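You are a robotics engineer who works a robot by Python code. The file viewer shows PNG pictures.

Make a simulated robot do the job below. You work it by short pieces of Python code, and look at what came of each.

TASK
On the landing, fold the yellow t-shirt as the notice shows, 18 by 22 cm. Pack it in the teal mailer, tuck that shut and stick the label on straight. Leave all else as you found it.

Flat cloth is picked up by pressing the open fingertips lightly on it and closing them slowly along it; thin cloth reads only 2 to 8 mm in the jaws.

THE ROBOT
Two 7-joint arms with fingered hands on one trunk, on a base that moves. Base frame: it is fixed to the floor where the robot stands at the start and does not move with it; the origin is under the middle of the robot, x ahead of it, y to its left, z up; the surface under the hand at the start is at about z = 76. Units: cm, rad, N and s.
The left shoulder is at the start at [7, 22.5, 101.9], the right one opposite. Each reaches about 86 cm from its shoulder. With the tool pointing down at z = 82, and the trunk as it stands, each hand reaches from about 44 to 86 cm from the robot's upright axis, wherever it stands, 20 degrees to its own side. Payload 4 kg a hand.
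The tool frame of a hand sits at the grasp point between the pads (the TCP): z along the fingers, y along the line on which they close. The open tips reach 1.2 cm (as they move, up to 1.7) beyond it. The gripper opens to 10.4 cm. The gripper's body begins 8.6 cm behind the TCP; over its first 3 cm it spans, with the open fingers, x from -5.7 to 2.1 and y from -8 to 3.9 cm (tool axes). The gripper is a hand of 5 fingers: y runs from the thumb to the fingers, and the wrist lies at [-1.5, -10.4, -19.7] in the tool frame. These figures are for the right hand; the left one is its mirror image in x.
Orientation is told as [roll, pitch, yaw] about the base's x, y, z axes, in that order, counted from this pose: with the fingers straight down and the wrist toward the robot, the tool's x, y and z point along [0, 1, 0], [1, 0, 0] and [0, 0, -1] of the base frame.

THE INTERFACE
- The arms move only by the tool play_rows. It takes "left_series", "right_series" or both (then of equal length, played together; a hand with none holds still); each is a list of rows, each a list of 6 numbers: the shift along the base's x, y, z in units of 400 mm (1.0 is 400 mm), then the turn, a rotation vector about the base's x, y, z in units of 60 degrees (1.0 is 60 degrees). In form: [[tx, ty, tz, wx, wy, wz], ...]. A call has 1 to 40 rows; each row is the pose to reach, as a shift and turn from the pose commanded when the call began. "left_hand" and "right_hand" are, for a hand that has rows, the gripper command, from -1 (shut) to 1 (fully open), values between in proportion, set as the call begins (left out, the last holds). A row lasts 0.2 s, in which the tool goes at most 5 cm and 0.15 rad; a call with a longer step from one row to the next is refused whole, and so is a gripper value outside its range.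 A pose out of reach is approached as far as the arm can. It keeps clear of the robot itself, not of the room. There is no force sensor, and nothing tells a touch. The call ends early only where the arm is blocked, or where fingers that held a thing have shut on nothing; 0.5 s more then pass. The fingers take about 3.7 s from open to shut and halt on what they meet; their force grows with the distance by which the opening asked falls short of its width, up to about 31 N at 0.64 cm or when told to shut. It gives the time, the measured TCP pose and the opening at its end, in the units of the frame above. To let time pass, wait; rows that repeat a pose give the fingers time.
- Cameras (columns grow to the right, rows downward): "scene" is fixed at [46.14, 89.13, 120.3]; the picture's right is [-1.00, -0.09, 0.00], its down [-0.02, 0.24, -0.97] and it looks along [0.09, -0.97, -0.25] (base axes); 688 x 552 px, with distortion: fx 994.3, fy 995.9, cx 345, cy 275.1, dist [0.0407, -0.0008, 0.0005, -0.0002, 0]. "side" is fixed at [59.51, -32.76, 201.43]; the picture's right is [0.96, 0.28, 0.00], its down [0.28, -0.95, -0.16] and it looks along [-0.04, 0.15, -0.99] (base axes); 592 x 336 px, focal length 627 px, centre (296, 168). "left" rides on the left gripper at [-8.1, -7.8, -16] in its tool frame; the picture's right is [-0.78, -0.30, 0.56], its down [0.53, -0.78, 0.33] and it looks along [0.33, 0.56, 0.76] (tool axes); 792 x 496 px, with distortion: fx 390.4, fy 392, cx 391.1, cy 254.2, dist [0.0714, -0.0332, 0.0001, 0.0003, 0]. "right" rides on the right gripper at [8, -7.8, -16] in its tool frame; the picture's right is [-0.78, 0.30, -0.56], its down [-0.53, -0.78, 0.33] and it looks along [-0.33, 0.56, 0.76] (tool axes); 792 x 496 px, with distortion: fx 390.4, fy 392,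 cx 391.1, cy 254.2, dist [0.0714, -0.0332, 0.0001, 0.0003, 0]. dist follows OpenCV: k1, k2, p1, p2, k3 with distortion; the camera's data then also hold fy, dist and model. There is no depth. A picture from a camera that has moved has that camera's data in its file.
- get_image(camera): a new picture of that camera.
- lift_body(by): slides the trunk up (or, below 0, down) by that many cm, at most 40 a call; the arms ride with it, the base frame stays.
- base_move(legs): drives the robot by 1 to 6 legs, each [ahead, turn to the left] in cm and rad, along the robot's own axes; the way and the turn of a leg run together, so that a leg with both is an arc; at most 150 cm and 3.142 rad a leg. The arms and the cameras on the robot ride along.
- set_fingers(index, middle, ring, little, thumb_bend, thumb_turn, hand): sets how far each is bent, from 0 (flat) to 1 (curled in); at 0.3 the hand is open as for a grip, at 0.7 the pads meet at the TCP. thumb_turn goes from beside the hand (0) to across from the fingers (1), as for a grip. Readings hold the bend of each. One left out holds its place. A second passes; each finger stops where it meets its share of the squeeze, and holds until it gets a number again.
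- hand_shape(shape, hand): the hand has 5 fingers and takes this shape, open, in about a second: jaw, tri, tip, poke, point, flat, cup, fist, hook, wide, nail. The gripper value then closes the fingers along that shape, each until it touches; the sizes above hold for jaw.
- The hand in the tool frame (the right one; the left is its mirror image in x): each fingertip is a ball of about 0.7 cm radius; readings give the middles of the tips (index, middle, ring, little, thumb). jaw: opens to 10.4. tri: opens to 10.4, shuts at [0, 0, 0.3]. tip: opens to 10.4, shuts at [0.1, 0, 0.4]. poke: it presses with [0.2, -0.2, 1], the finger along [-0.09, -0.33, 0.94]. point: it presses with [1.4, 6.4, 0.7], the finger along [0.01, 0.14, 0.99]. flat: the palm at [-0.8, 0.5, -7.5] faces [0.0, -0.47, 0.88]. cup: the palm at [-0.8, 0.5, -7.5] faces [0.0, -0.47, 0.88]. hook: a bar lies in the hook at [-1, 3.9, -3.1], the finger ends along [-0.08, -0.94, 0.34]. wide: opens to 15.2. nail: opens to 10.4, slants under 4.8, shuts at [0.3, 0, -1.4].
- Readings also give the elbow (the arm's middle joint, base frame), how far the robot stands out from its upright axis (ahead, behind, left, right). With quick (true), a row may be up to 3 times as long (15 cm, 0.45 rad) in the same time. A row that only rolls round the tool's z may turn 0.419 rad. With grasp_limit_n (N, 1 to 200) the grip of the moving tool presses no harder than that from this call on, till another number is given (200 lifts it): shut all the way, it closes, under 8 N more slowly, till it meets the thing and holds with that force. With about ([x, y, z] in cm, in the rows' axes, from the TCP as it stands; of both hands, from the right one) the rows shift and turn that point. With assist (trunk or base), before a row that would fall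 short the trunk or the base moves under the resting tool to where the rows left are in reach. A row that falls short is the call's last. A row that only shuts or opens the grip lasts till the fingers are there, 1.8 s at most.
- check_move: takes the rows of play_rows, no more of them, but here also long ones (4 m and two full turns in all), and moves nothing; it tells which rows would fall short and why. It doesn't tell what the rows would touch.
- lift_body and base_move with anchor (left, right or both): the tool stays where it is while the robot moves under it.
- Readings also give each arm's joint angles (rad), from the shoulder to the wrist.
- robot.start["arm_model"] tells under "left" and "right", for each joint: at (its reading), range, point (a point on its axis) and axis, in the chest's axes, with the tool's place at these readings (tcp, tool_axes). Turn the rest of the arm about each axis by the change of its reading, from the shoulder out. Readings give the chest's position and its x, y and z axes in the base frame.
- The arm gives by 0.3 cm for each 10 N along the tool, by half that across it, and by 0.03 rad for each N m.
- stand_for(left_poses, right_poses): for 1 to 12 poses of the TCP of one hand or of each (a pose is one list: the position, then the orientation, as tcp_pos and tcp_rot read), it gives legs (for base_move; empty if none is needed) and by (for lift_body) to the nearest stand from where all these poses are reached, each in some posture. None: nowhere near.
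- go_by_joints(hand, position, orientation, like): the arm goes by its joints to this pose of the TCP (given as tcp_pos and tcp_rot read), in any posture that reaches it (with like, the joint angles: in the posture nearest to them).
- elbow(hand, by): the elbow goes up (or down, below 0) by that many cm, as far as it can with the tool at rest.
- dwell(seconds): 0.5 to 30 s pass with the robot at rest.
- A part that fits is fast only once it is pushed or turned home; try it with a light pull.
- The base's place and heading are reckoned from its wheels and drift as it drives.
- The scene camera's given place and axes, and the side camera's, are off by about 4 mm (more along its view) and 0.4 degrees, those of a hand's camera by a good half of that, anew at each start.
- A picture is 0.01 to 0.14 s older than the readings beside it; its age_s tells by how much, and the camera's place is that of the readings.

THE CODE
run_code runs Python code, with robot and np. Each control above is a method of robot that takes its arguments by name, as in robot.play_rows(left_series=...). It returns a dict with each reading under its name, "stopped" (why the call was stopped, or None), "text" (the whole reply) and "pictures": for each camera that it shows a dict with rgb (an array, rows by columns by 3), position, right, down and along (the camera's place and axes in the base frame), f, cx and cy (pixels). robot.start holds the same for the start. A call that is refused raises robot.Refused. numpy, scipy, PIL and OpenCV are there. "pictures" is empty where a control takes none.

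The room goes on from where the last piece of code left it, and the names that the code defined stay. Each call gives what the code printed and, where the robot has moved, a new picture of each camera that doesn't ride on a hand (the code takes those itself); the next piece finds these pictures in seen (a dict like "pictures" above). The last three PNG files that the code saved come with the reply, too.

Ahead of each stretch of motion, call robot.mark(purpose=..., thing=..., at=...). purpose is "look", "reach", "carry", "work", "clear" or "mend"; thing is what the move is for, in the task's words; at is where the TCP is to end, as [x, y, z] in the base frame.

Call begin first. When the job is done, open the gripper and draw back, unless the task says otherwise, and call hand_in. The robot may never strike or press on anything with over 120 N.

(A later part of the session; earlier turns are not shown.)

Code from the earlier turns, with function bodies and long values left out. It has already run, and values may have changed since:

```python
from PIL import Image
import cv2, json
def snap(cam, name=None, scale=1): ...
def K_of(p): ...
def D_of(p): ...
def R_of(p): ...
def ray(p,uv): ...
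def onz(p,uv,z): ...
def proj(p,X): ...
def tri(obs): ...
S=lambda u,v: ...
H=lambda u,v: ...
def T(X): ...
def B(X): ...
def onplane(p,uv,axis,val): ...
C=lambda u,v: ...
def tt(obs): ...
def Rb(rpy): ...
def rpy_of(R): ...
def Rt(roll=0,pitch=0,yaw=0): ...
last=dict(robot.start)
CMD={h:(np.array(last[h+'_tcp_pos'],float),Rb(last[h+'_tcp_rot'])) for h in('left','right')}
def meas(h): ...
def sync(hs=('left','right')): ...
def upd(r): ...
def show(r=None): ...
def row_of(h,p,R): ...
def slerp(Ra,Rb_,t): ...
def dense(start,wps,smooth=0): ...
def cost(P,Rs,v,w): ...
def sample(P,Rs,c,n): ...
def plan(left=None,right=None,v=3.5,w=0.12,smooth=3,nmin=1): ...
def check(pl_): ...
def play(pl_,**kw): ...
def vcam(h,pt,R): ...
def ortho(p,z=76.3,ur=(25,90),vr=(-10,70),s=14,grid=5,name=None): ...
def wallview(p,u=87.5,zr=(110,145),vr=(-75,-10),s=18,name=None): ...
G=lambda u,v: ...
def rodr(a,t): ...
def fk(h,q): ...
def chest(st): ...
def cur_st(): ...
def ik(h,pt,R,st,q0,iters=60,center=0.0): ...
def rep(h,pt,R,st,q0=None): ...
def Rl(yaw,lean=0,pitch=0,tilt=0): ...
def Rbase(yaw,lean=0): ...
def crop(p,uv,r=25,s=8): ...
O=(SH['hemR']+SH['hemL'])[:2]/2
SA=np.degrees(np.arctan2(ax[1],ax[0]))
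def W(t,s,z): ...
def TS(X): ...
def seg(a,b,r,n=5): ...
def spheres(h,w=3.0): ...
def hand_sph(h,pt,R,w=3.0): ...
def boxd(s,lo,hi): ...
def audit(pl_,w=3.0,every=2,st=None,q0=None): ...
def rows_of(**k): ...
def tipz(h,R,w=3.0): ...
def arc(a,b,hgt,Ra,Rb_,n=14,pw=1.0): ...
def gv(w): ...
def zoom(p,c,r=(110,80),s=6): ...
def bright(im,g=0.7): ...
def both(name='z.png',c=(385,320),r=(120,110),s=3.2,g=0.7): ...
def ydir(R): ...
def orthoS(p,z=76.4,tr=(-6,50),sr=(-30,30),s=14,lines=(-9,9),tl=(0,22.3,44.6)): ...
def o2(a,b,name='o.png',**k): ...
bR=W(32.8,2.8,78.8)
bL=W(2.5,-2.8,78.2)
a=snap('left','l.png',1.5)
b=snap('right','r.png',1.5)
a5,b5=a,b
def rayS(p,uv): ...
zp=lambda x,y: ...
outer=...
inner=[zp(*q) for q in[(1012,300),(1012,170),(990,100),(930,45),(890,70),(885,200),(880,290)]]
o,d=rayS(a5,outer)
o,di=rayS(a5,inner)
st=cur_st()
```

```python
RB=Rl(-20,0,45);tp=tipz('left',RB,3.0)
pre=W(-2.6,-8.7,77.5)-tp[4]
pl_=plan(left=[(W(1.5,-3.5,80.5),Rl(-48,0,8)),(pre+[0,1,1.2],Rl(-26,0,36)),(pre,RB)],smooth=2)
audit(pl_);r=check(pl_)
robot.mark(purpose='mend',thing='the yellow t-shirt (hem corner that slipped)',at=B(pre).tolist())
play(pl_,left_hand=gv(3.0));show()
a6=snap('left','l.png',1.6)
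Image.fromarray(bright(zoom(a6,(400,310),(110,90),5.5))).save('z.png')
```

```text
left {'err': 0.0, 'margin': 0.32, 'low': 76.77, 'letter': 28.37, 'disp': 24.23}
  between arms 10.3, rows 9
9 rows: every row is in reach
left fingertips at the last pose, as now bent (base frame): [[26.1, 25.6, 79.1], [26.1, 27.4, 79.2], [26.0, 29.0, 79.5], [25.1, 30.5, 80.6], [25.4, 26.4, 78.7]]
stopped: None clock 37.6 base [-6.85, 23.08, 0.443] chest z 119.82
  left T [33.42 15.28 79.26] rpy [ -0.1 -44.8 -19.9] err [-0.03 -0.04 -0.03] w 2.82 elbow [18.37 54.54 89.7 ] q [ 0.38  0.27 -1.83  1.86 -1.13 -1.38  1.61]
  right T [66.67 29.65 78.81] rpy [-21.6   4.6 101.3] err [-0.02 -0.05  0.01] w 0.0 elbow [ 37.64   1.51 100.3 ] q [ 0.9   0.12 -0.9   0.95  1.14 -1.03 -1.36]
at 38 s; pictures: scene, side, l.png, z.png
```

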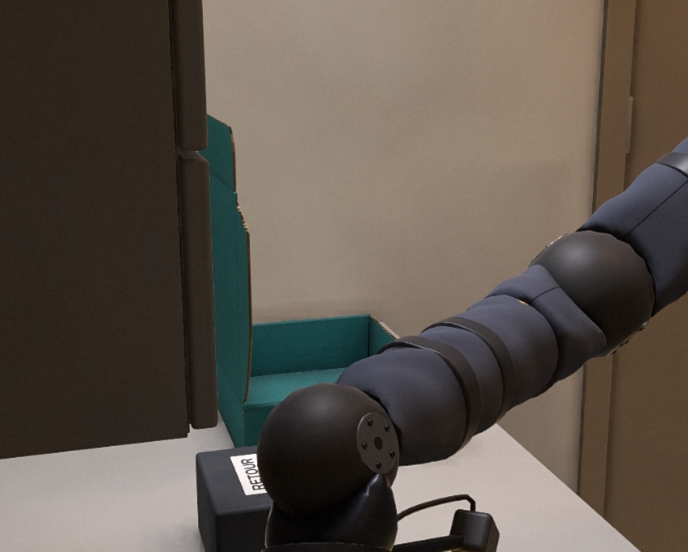

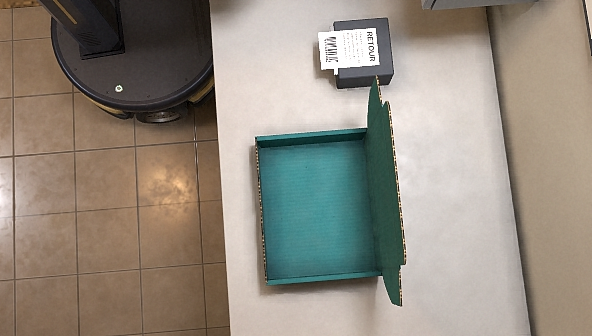

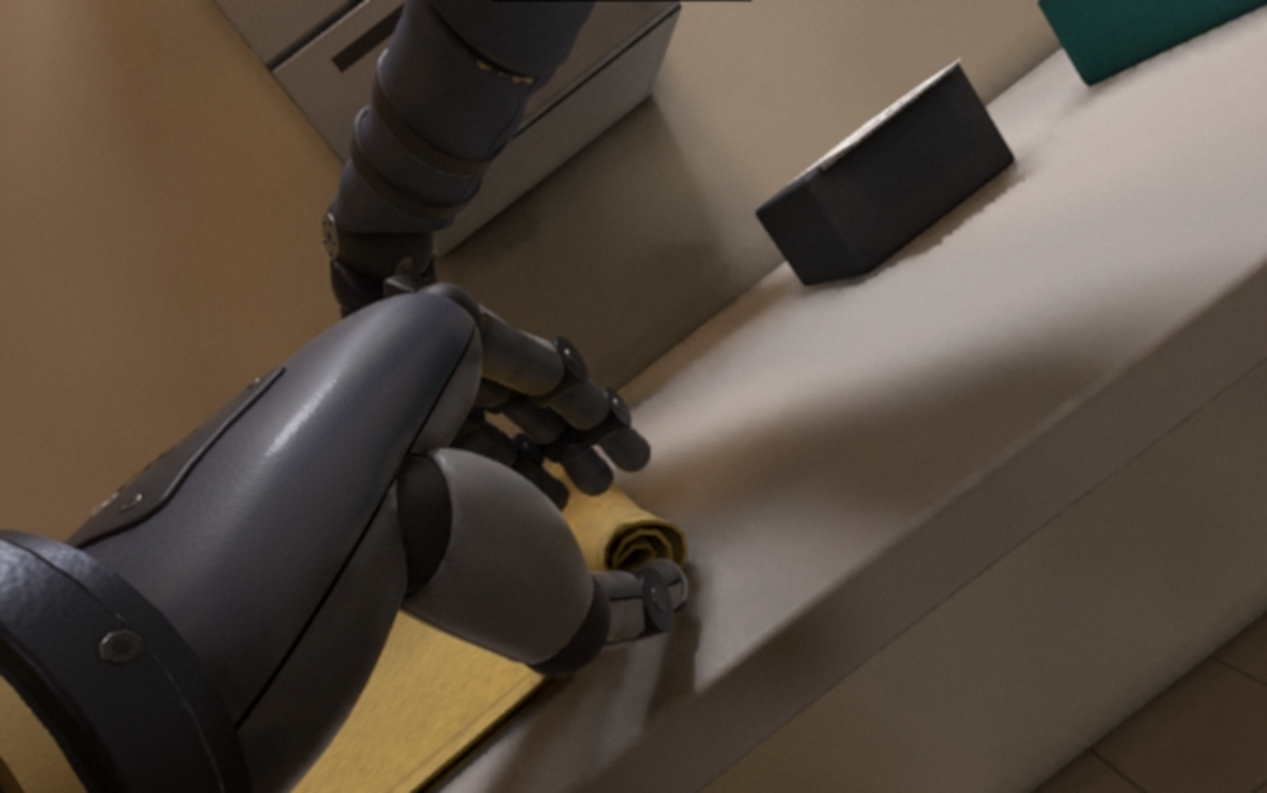

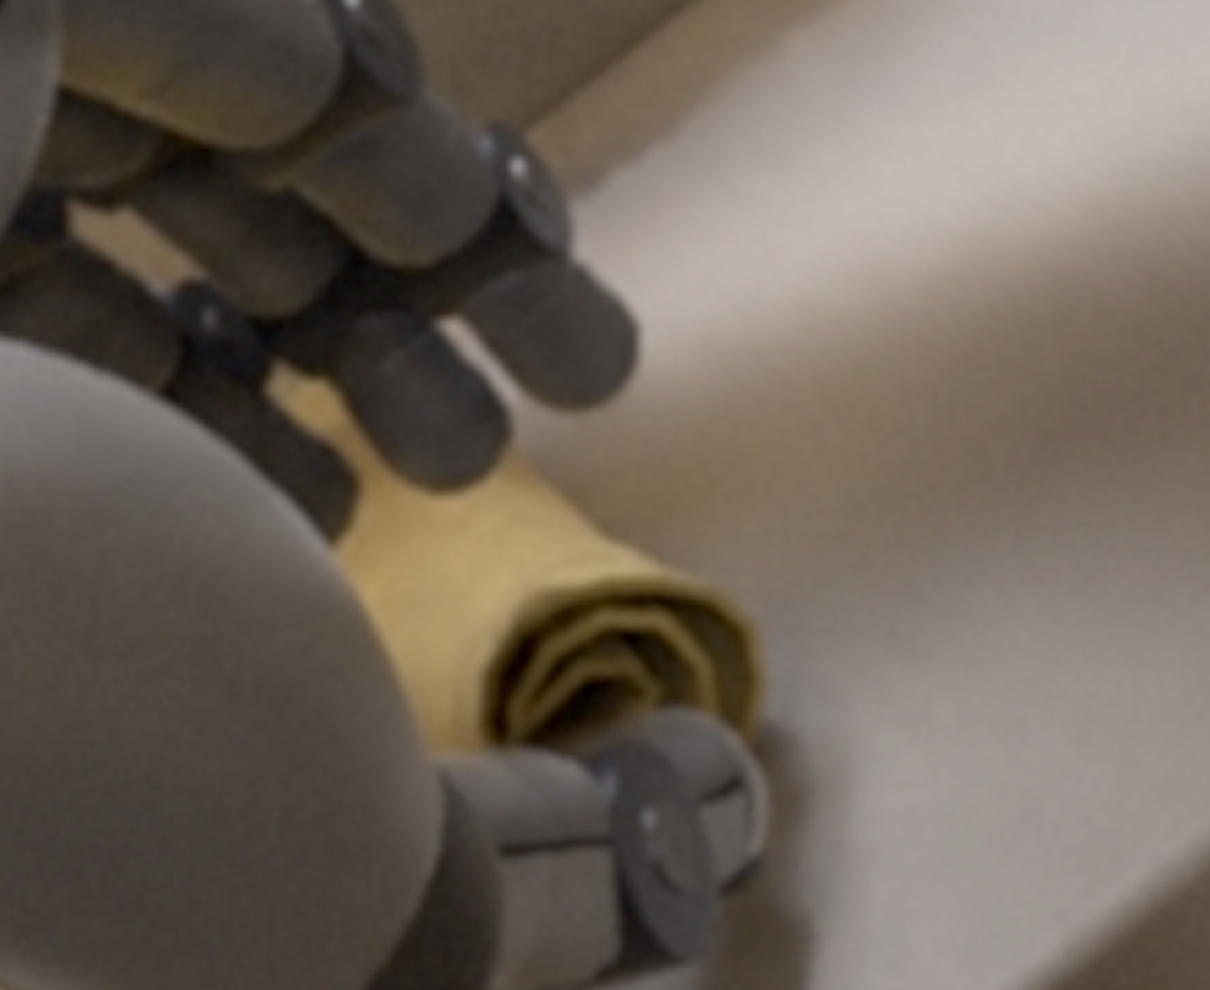

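```python
z6=lambda x,y:(290+x/5.5,220+y/5.5)
def onT(p,uv,t):
    o,d=rayS(p,uv);return o+d*((t-o[0])/d[:,0])[:,None]
print(rayS(a6,[(400,300)])[0])
for nm,P in dict(outer=[(750,730),(762,660),(740,610),(690,585),(610,580),(540,605),(490,670),(490,735)],inner=[(708,710),(705,670),(670,622),(610,610),(550,645),(515,700),(515,735)],tuck=[(525,725),(570,675),(620,665),(650,690)],thumb=[(690,790),(690,707),(768,800)]).items():
    print(nm,onT(a6,[z6(*q) for q in P],0.6 if nm!='thumb' else -2.6)[:,1:].round(1).tolist())
def frontS(p,t=0.6,sr=(-14,-3),zr=(75,82),s=100):
    zs=np.arange(zr[1],zr[0],-1/s);ss=np.arange(sr[1],sr[0],-1/s)
    Z,Ss=np.meshgrid(zs,ss,indexing='ij');a_=np.radians(SA)
    X=np.c_[O[0]+t*np.cos(a_)-Ss.ravel()*np.sin(a_),O[1]+t*np.sin(a_)+Ss.ravel()*np.cos(a_),Z.ravel()]
    uv=proj(p,B(X)).reshape(*Z.shape,2).astype(np.float32)
    im=bright(cv2.remap(p['rgb'],uv[...,0],uv[...,1],cv2.INTER_CUBIC),0.6);ov=im.copy()
    for z in np.arange(np.ceil(zr[0]),zr[1]):
        y=int(round((zr[1]-z)*s));cv2.line(ov,(0,y),(im.shape[1],y),(255,255,255),1);cv2.putText(im,'%g'%z,(2,y-2),0,0.5,(255,0,0),1)
    for v in np.arange(np.ceil(sr[0]),sr[1]):
        x=int(round((sr[1]-v)*s));cv2.line(ov,(x,0),(x,im.shape[0]),(255,255,255),1);cv2.putText(im,'%g'%v,(x+2,14),0,0.5,(255,0,0),1)
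    return cv2.addWeighted(im,0.8,ov,0.2,0)
Image.fromarray(frontS(a6)).save('z.png')
```

```text
[-20.03  -9.85  85.12]
outer [[-9.6, 76.5], [-10.1, 77.0], [-10.2, 77.5], [-10.0, 78.1], [-9.4, 78.6], [-8.7, 78.9], [-7.9, 78.7], [-7.6, 78.2]]
inner [[-9.4, 77.0], [-9.6, 77.3], [-9.6, 77.9], [-9.2, 78.4], [-8.6, 78.5], [-8.0, 78.3], [-7.7, 78.0]]
tuck [[-7.9, 78.0], [-8.5, 78.1], [-9.0, 77.9], [-9.0, 77.5]]
thumb [[-8.9, 77.8], [-9.3, 78.3], [-9.4, 77.3]]
at 38 s; pictures: z.png
```

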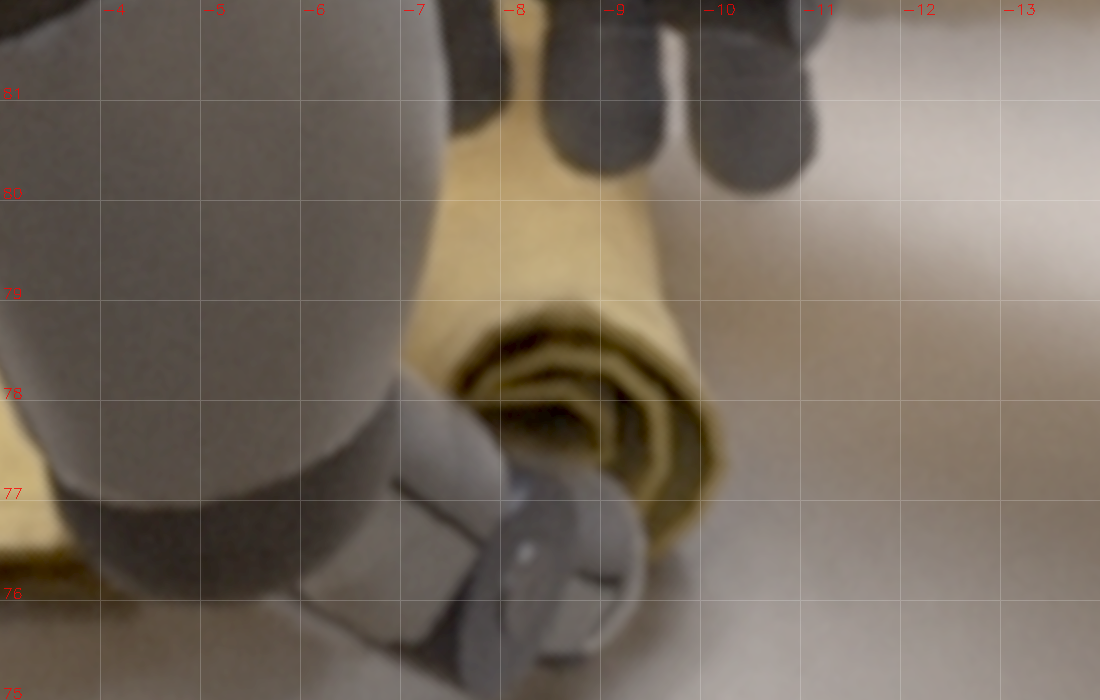

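```python
RB=Rl(-16,0,51);tp=tipz('left',RB,2.9)
th=W(1.7,-7.9,77.3)
pl_=plan(left=[(W(-1.2,-7.9,77.3)-tp[4],RB),(th-tp[4],RB)],v=1.0,smooth=0.6)
audit(pl_)
play(pl_);show()
a=snap('left');Image.fromarray(bright(zoom(a,(400,310),(110,90),5.5))).save('z.png')
```

```text
left {'err': 0.0, 'margin': 0.68, 'low': 76.53, 'letter': 32.58, 'disp': 22.97}
  between arms 14.2, rows 5
stopped: None clock 39.0 base [-6.85, 23.08, 0.443] chest z 119.78
  left T [37.55 16.55 79.14] rpy [  0.1 -50.8 -16.2] err [ 0.05 -0.01 -0.04] w 2.82 elbow [19.46 54.33 90.  ] q [ 0.42  0.26 -1.81  1.76 -1.21 -1.4   1.71]
  right T [66.69 29.66 78.79] rpy [-21.5   4.6 101.3] err [-0.01 -0.03 -0.01] w 0.0 elbow [ 37.64   1.51 100.3 ] q [ 0.9   0.12 -0.9   0.95  1.14 -1.03 -1.35]
at 39 s; pictures: scene, side, z.png
```

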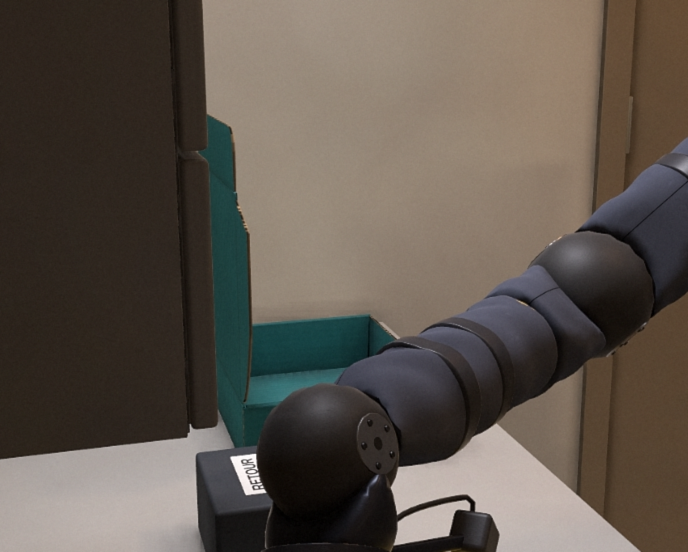

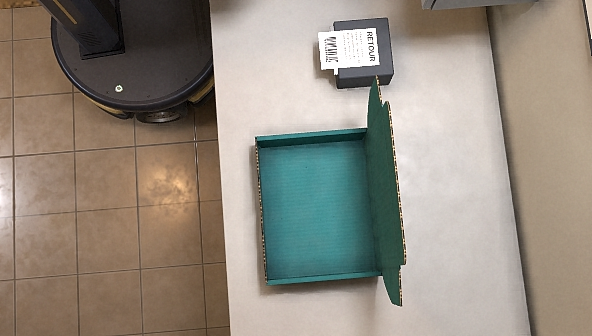

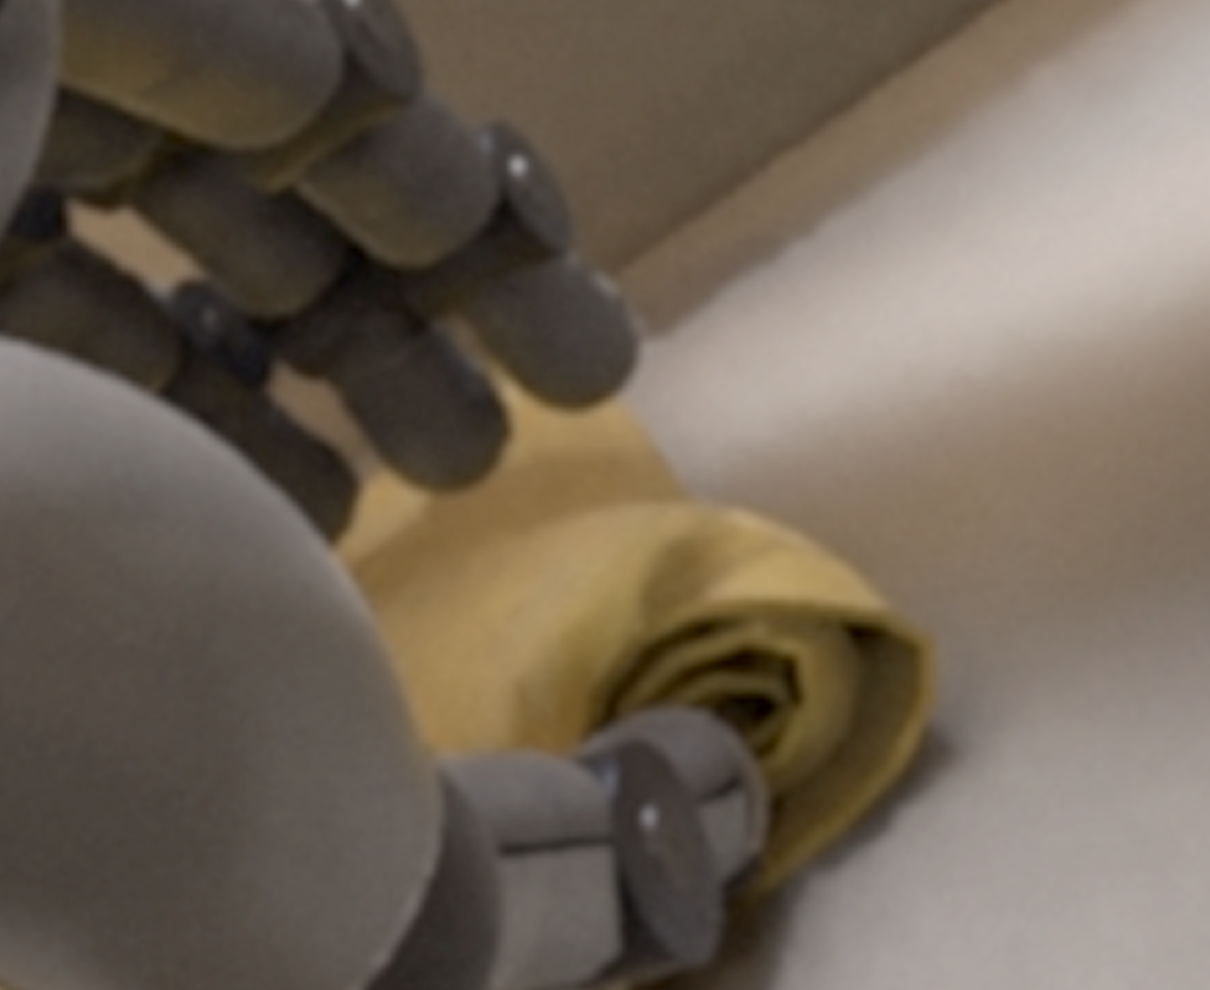

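```python
fr=[0.18,0.37,0.56,0.75,0.92,1,1]
rows=[]
for i,f in enumerate(fr):
    R=Rl(-16,0,51-10*min(1,(i+1)/2));w=2.9*(1-f)
    rows.append((th+[0.2*f,0,0.15*f]-tipz('left',R,w)[4],R))
play(rows_of(left=rows),left_hand=-1);show();print(last['left_fingertips'])
a=snap('left');Image.fromarray(bright(zoom(a,(400,310),(110,90),5.5))).save('z.png')
```

```text
stopped: None clock 40.9 base [-6.85, 23.08, 0.443] chest z 119.78
  left T [36.92 16.78 78.11] rpy [  0.1 -40.8 -16.1] err [-0.03  0.   -0.05] w 0.0 elbow [19.1 54.8 89.9] q [ 0.41  0.27 -1.75  1.85 -1.02 -1.36  1.59]
  right T [66.68 29.66 78.8 ] rpy [-21.6   4.6 101.3] err [-0.02 -0.04  0.  ] w 0.0 elbow [ 37.64   1.51 100.3 ] q [ 0.9   0.12 -0.9   0.95  1.14 -1.03 -1.35]
[[-0.71, 0.47, 0.55], [1.05, 0.28, 0.39], [2.8, 0.05, -0.04], [4.32, 0.2, -1.18], [0.16, -0.13, 0.05]]
at 41 s; pictures: scene, side, z.png
```

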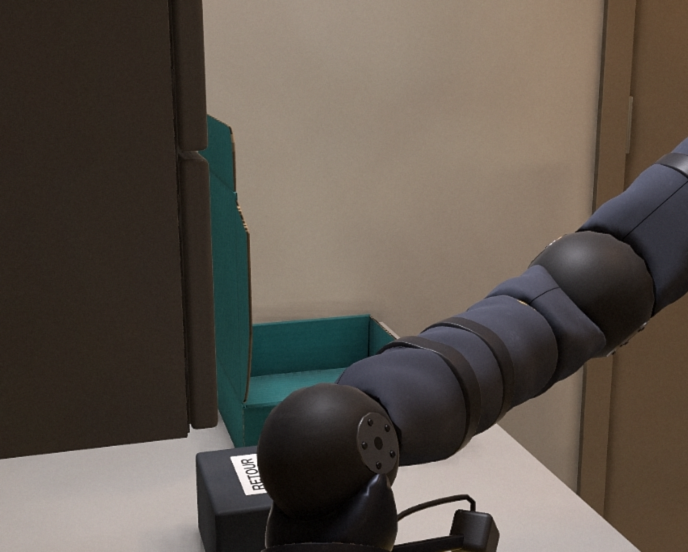

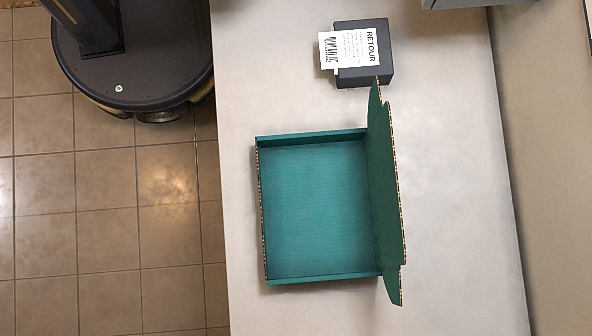

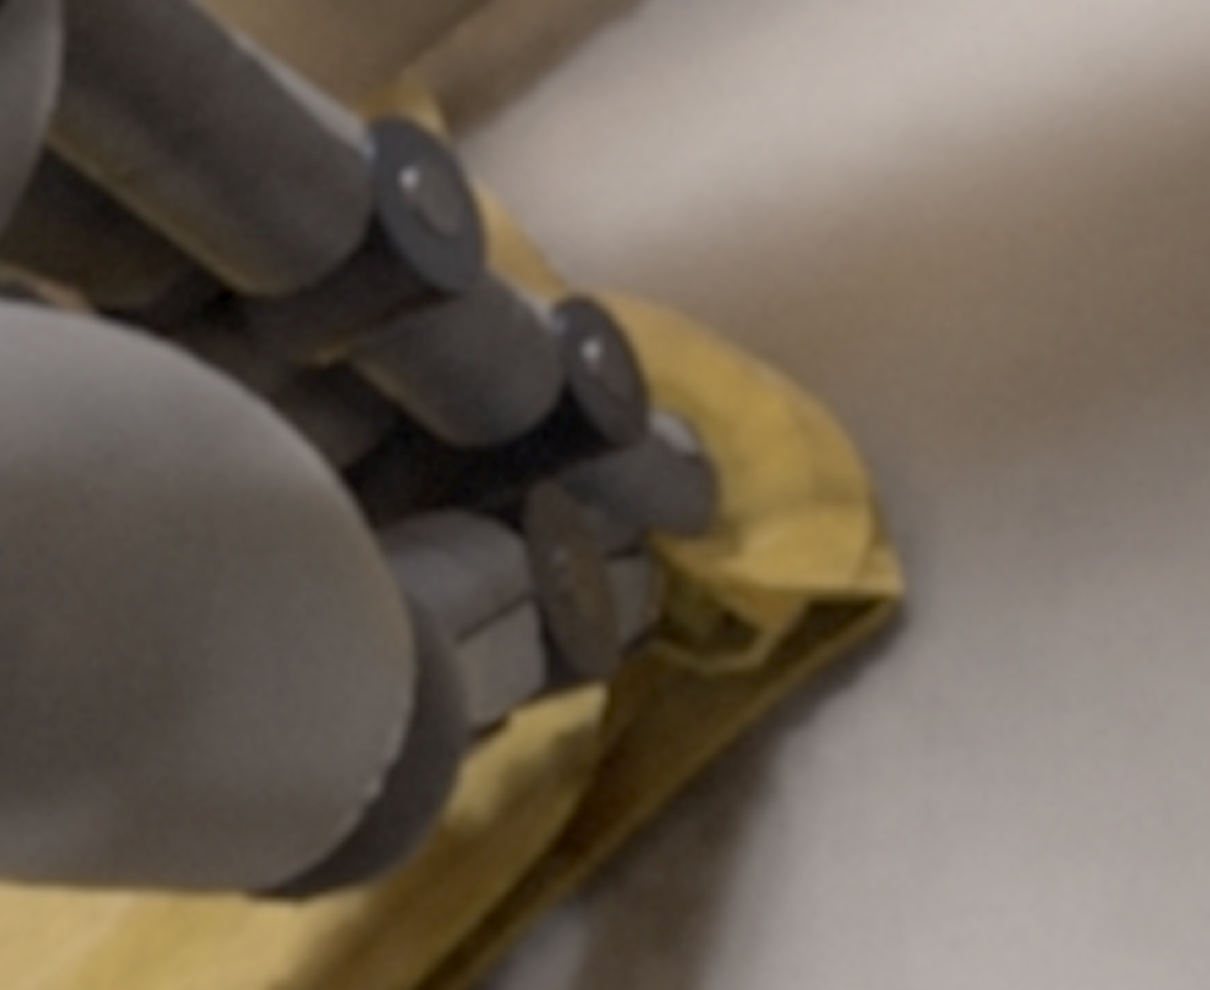

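```python
p=T(CMD['left'][0]);print(TS(p))
play(plan(left=[(W(1.6,-7.0,79.1),Rl(-16,0,41)),(W(0.9,-5.0,79.0),Rl(-16,0,41))],v=0.9,smooth=0.6));show()
a=snap('left','l.png',1.6);Image.fromarray(bright(zoom(a,(420,310),(120,100),5))).save('z.png')
Image.fromarray(frontS(a,t=0.3,sr=(-13,0),s=80)).save('z2.png')
```

```text
[ 2.23 -8.03]
stopped: None clock 42.6 base [-6.85, 23.08, 0.443] chest z 119.84
  left T [35.36 19.68 78.98] rpy [  0.  -40.8 -16.1] err [-0.04 -0.04 -0.02] w 0.0 elbow [18.47 57.61 90.7 ] q [ 0.4   0.36 -1.78  1.95 -1.04 -1.39  1.59]
  right T [66.68 29.66 78.8 ] rpy [-21.6   4.6 101.3] err [-0.02 -0.04  0.  ] w 0.0 elbow [ 37.64   1.51 100.3 ] q [ 0.9   0.12 -0.9   0.95  1.14 -1.03 -1.36]
at 43 s; pictures: scene, side, l.png, z.png, z2.png
```

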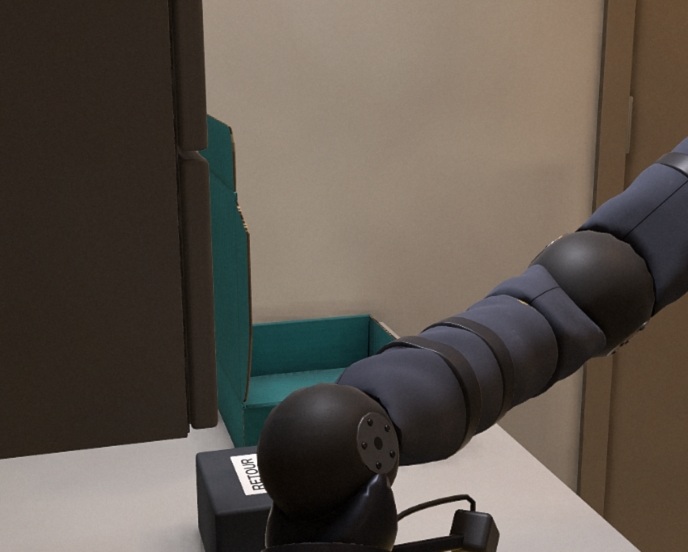

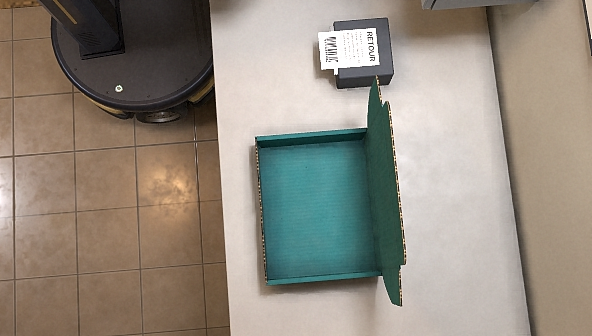

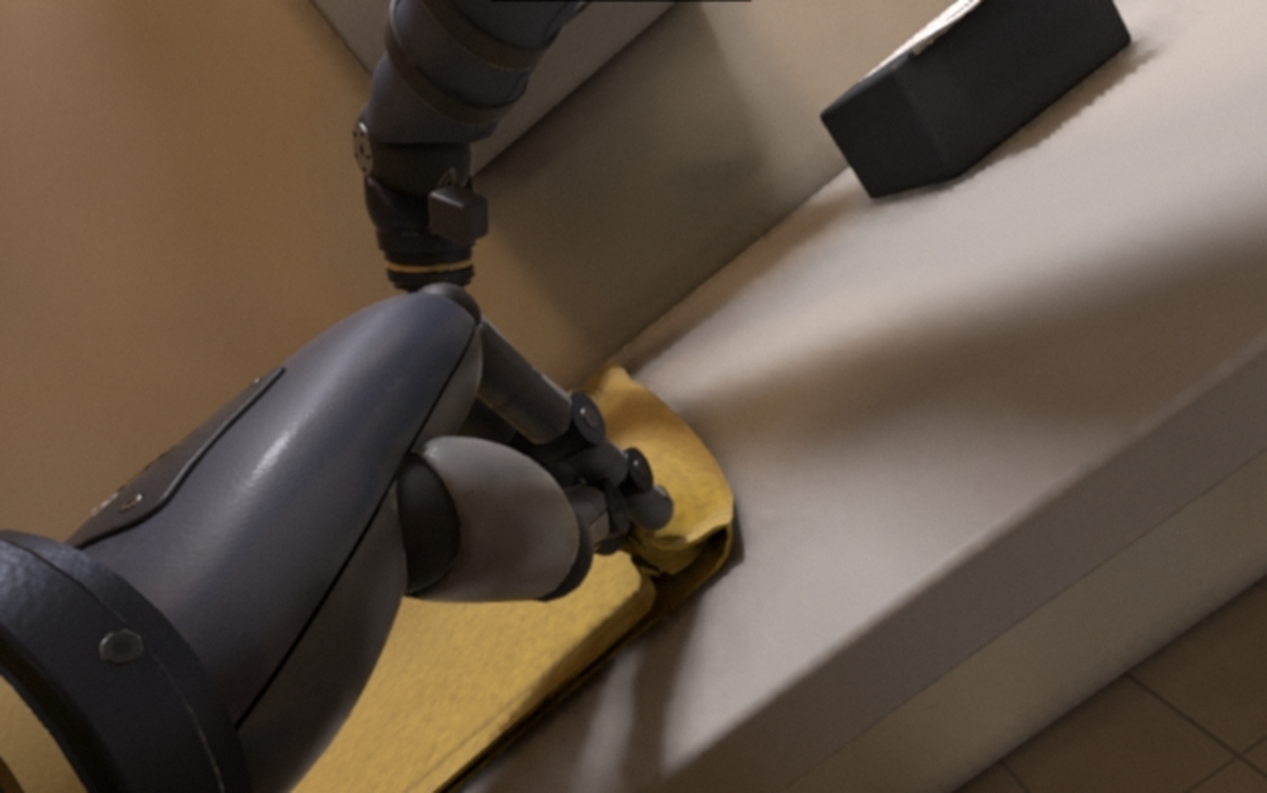

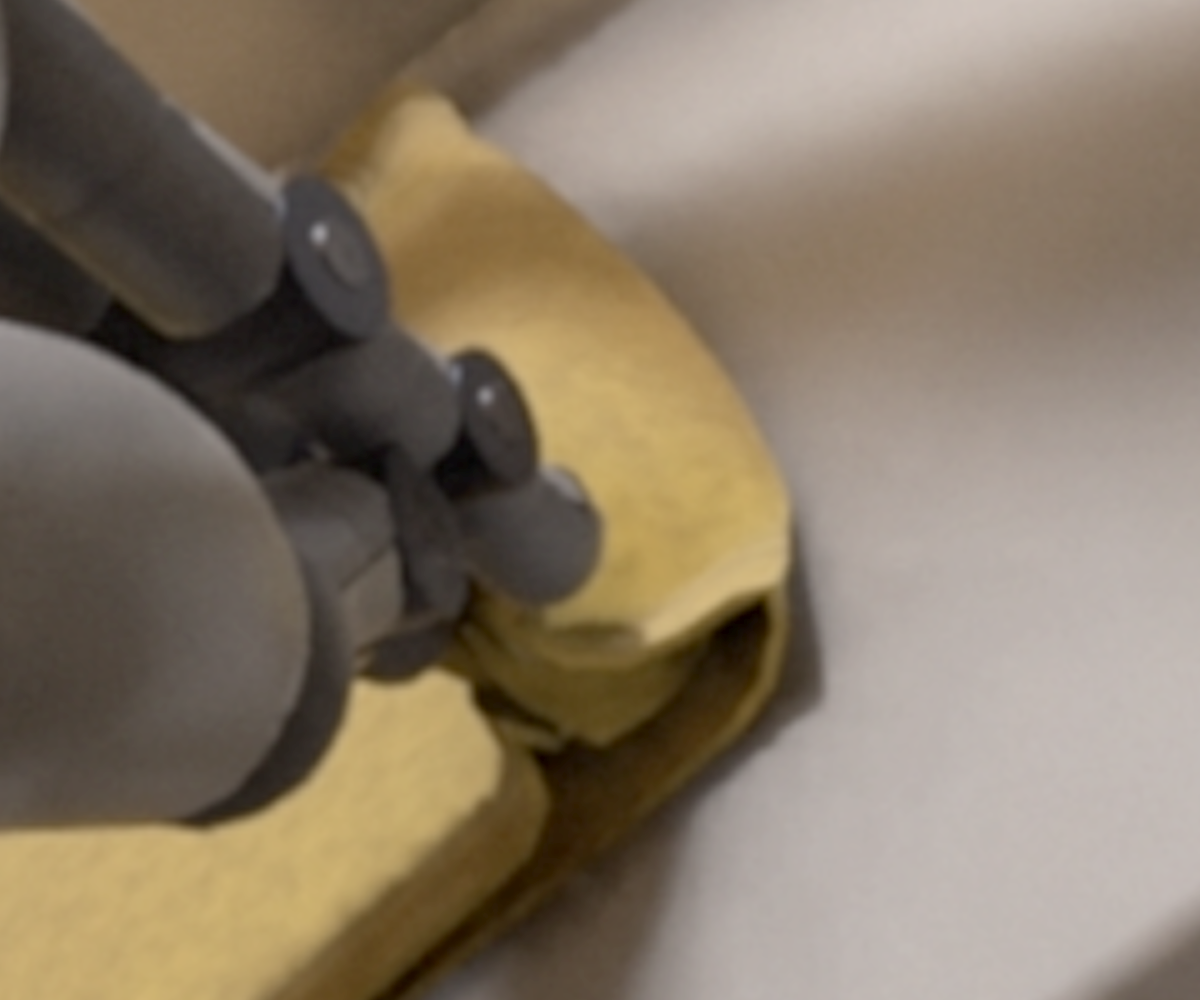

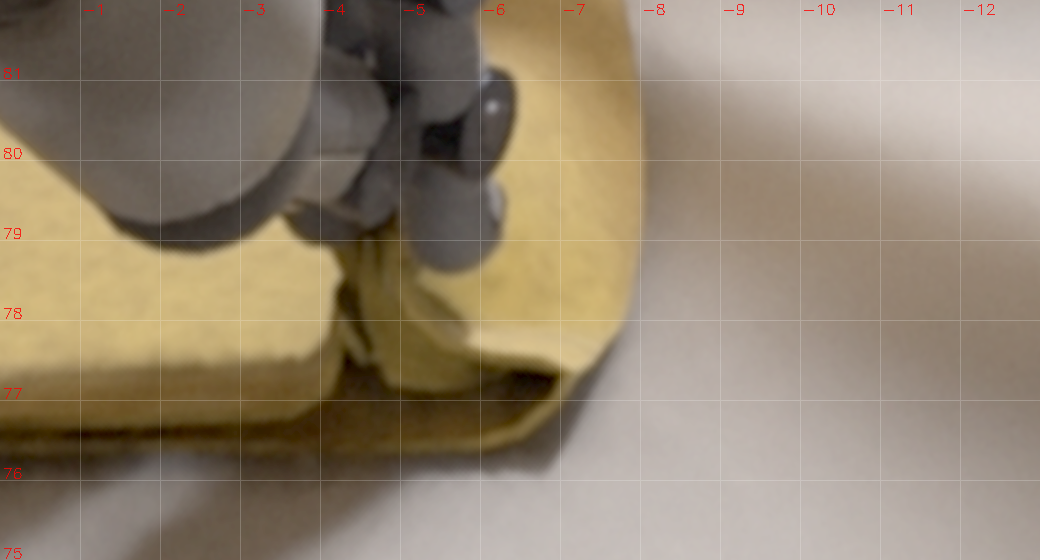

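```python
b=snap('right');Image.fromarray(np.hstack([orthoS(b5,z=76.4,tr=(12,48),sr=(-10,30),s=18),orthoS(b,z=76.4,tr=(12,48),sr=(-10,30),s=18)])).save('o.png')
Image.fromarray(np.hstack([orthoS(a6,z=76.4,tr=(-6,30),sr=(-16,16),s=22),orthoS(a,z=76.4,tr=(-6,30),sr=(-16,16),s=22)])).save('o2.png')
print(last['left_fingertips'])
```

```text
[[-0.64, 0.0, 0.3], [1.29, 0.05, 0.42], [2.8, 0.05, -0.04], [4.32, 0.2, -1.18], [0.31, 0.86, -0.19]]
at 43 s; pictures: o.png, o2.png
```

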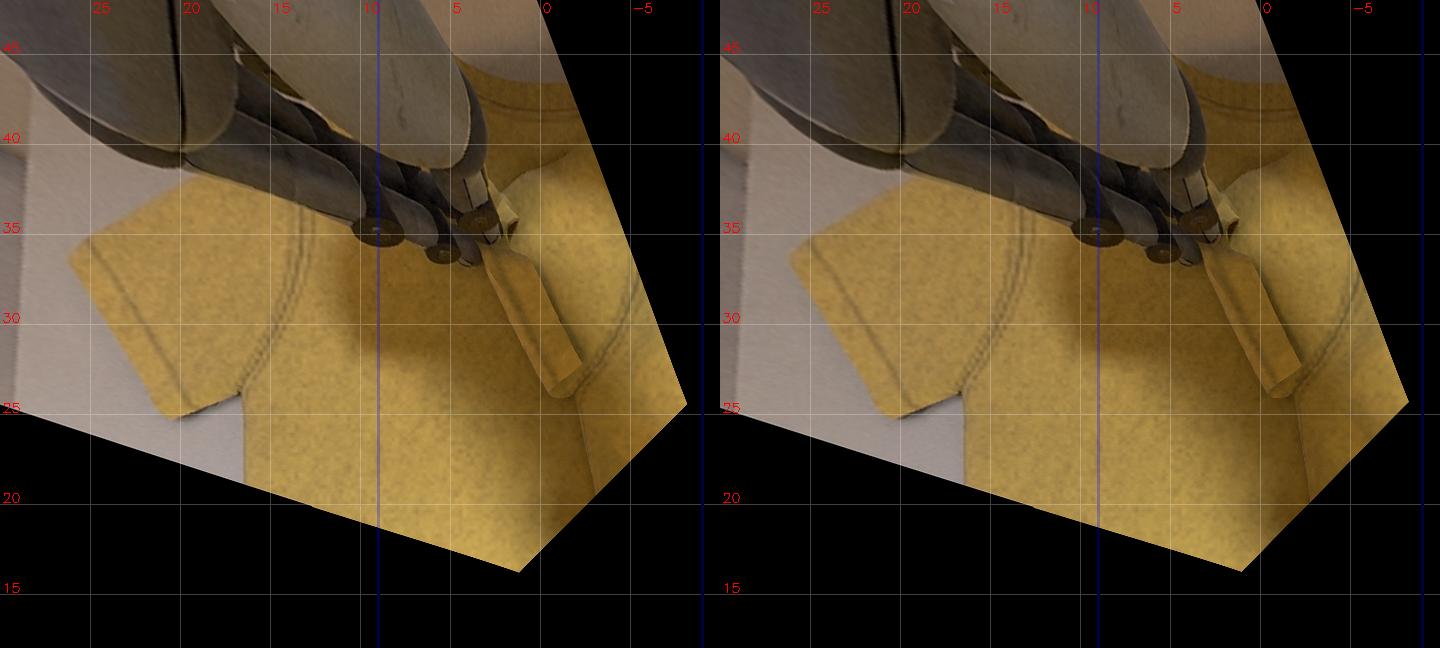

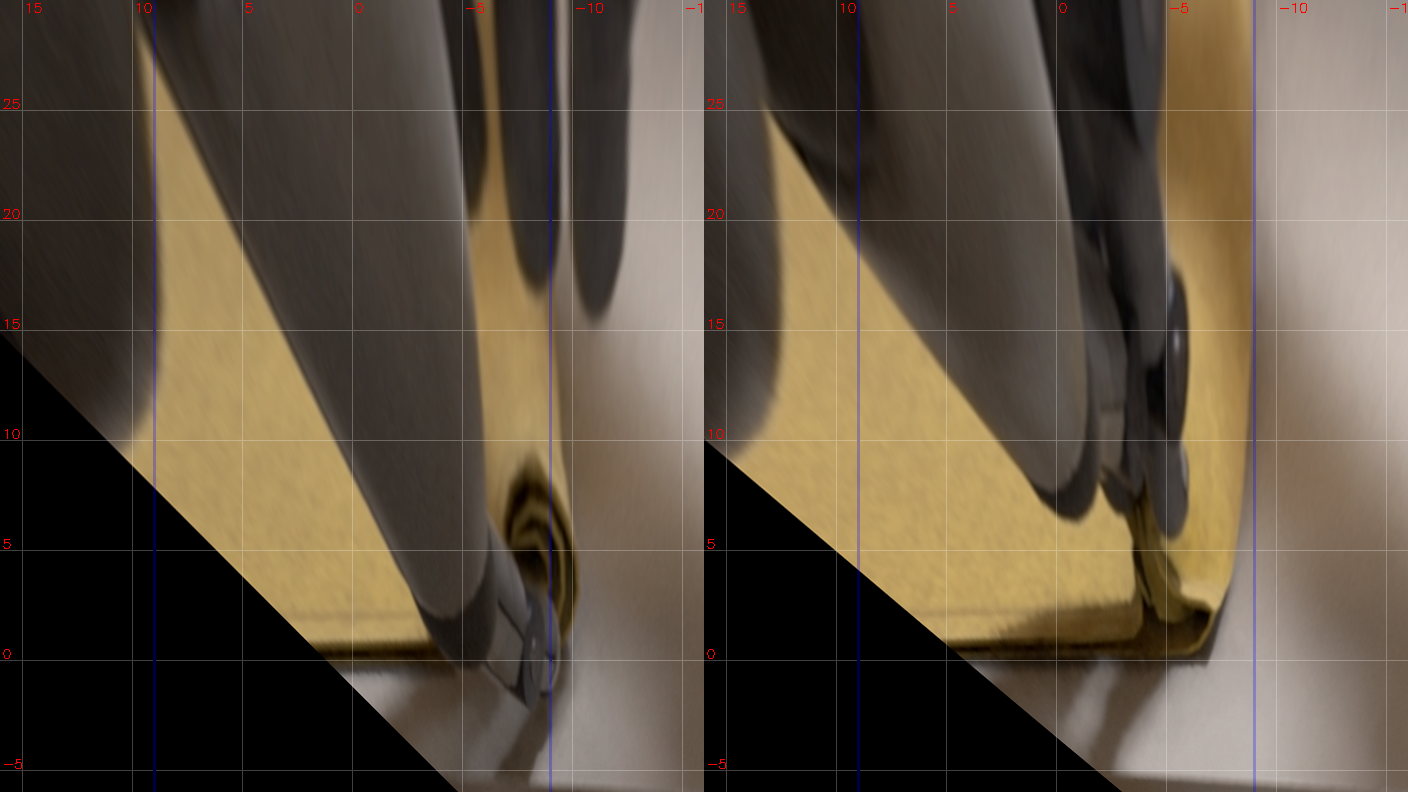

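```python
robot.mark(purpose='clear',thing='the yellow t-shirt (hem corner)',at=B(W(-2,-3,84)).tolist())
R=Rl(-16,0,41)
rows=[(W(0.9,-5.0,79.0),R),(W(0.9,-5.0,79.05),R),(W(0.9,-5.0,79.15),R),(W(0.8,-5.0,79.4),R),(W(0.7,-4.9,79.7),R),(W(0.5,-4.8,80.0),R),(W(0,-4.6,80.4),R)]
play(rows_of(left=rows),left_hand=gv(4.0));show();print(last['left_fingertips'])
a=snap('left');Image.fromarray(bright(zoom(a,(420,330),(120,100),5))).save('z.png')
Image.fromarray(frontS(a,t=0.3,sr=(-13,0),s=80)).save('z2.png')
```

```text
stopped: None clock 45.3 base [-6.85, 23.08, 0.443] chest z 119.84
  left T [34.5  20.08 80.38] rpy [  0.1 -40.8 -16.1] err [ 0.02  0.02 -0.02] w 3.88 elbow [18.02 58.1  90.7 ] q [ 0.39  0.38 -1.78  2.01 -1.05 -1.41  1.54]
  right T [66.66 29.66 78.82] rpy [-21.6   4.6 101.3] err [-0.04 -0.03  0.02] w 0.0 elbow [ 37.64   1.51 100.3 ] q [ 0.9   0.12 -0.9   0.95  1.14 -1.03 -1.36]
[[-0.62, 2.71, 0.42], [1.11, 2.65, 0.44], [2.8, 2.83, 0.04], [4.37, 2.87, -1.23], [0.04, -2.79, 0.35]]
at 45 s; pictures: scene, side, z.png, z2.png
```

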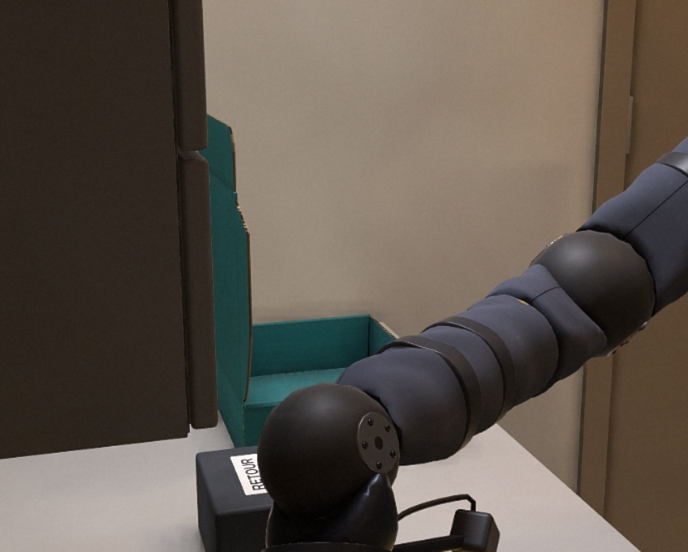

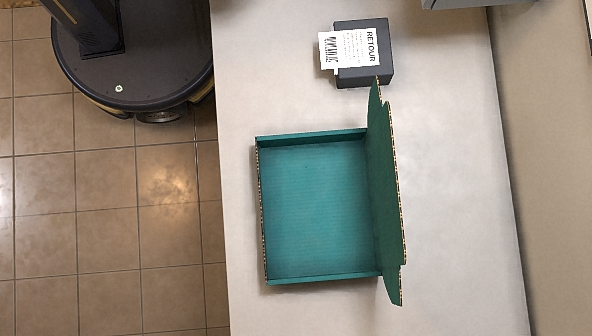

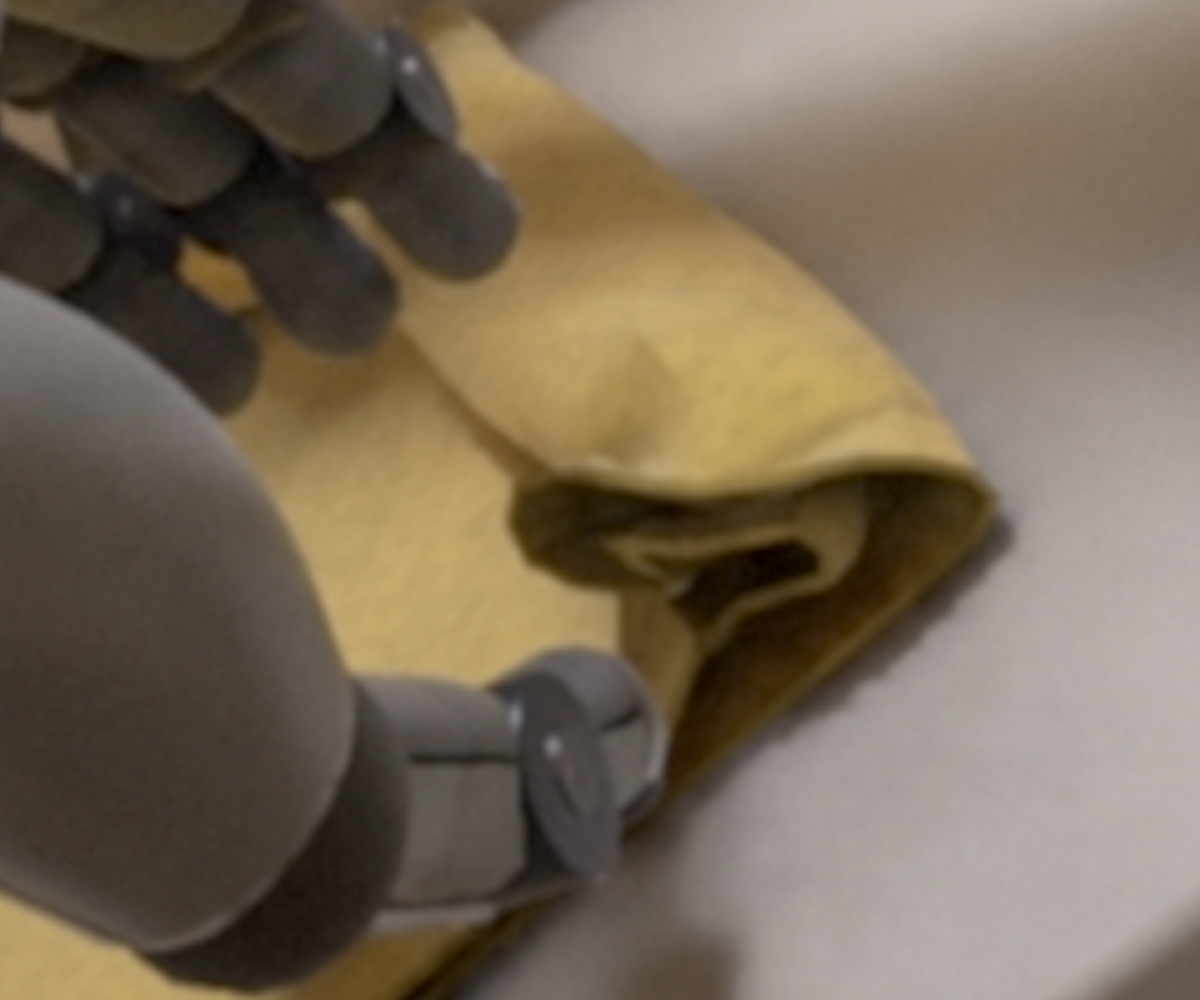

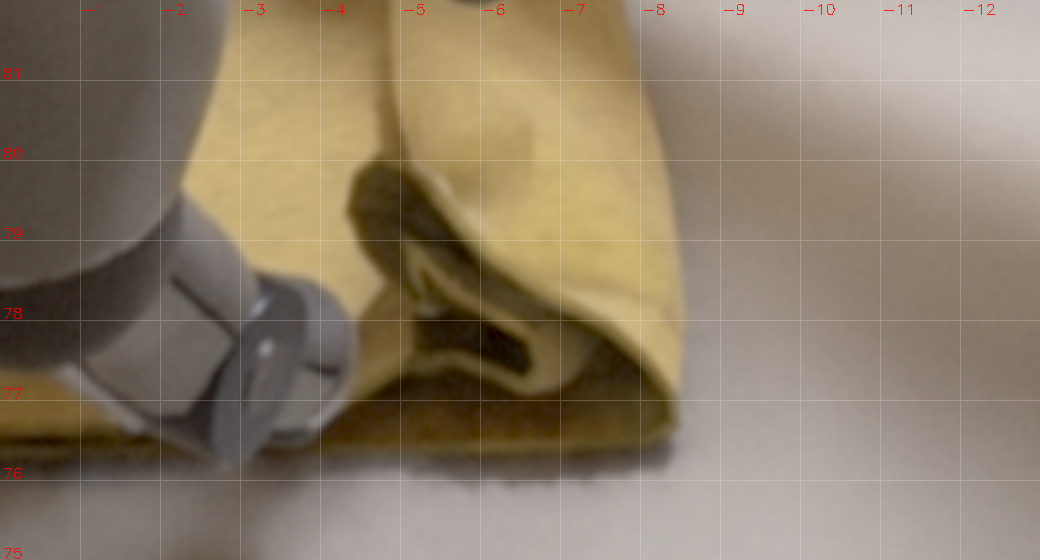

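```python
robot.mark(purpose='clear',thing='the yellow t-shirt (right sleeve)',at=B(W(31,6,82)).tolist())
R=Rl(102,22)
rows=[(W(32.8,2.8+d,78.8+z),R) for d,z in[(0.25,0),(0.55,0),(0.85,0),(1.2,0),(1.7,0.05),(2.4,0.3),(3.1,1.0),(3.4,2.2)]]
rowsL=plan(left=[(W(-2,2,85),Rl(-22,0,30)),(W(0,12,92),Rl(-35,0,20))],nmin=8)['left']
pl_=rows_of(right=rows);pl_['left']=rowsL;audit(pl_)
play(pl_,right_hand=gv(3.2),left_hand=gv(3.2))
robot.mark(purpose='reach',thing='the yellow t-shirt (left sleeve and hem corner)',at=B(W(20,18,96)).tolist())
pl_=plan(right=[(W(26,0,90),Rl(85,16)),(W(14,-6,97),Rl(65,5))],left=[(W(8,20,97),Rl(-45,0,10)),(W(20,21,97),Rl(-62,5))],smooth=4)
audit(pl_);r=check(pl_)
if 'every row' in r['text']:
    play(pl_);show()
    a=snap('left','l.png',1.5); b=snap('right','r.png',1.5);o2(a,b,sr=(-16,28),s=16,z=76.9)
```

```text
left {'err': 9.91, 'margin': 0.0, 'low': 79.5, 'letter': 34.1, 'disp': 29.37}
  right {'err': 0.0, 'margin': 0.49, 'low': 77.31, 'letter': 1.59, 'disp': 16.98}
  between arms 16.2, rows 8
  left {'err': 7.66, 'margin': 0.0, 'low': 91.53, 'letter': 26.3, 'disp': 44.4}
  right {'err': 0.0, 'margin': 0.36, 'low': 82.03, 'letter': 3.69, 'disp': 17.48}
  between arms 14.7, rows 8
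8 rows: left hand would fall short: row 1, 2, 3, 4, 5, 6, 7, 8 (row 1: the arm would meet the robot's body; short by 3.0 cm and 0.052 rad; another posture of the arm reaches the last pose; with assist the robot looks for a place from which the rows are in reach)
left fingertips at the last pose, as now bent (base frame): [[36.4, 52.0, 90.7], [37.2, 53.5, 90.9], [38.0, 54.9, 91.6], [38.6, 56.1, 93.0], [32.8, 54.9, 89.8]]
right fingertips at the last pose, as now bent (base frame): [[38.8, 36.0, 94.4], [40.5, 35.9, 94.6], [42.2, 35.9, 95.1], [43.6, 35.9, 96.5], [39.1, 31.3, 94.4]]
at 47 s; pictures: scene, side
```

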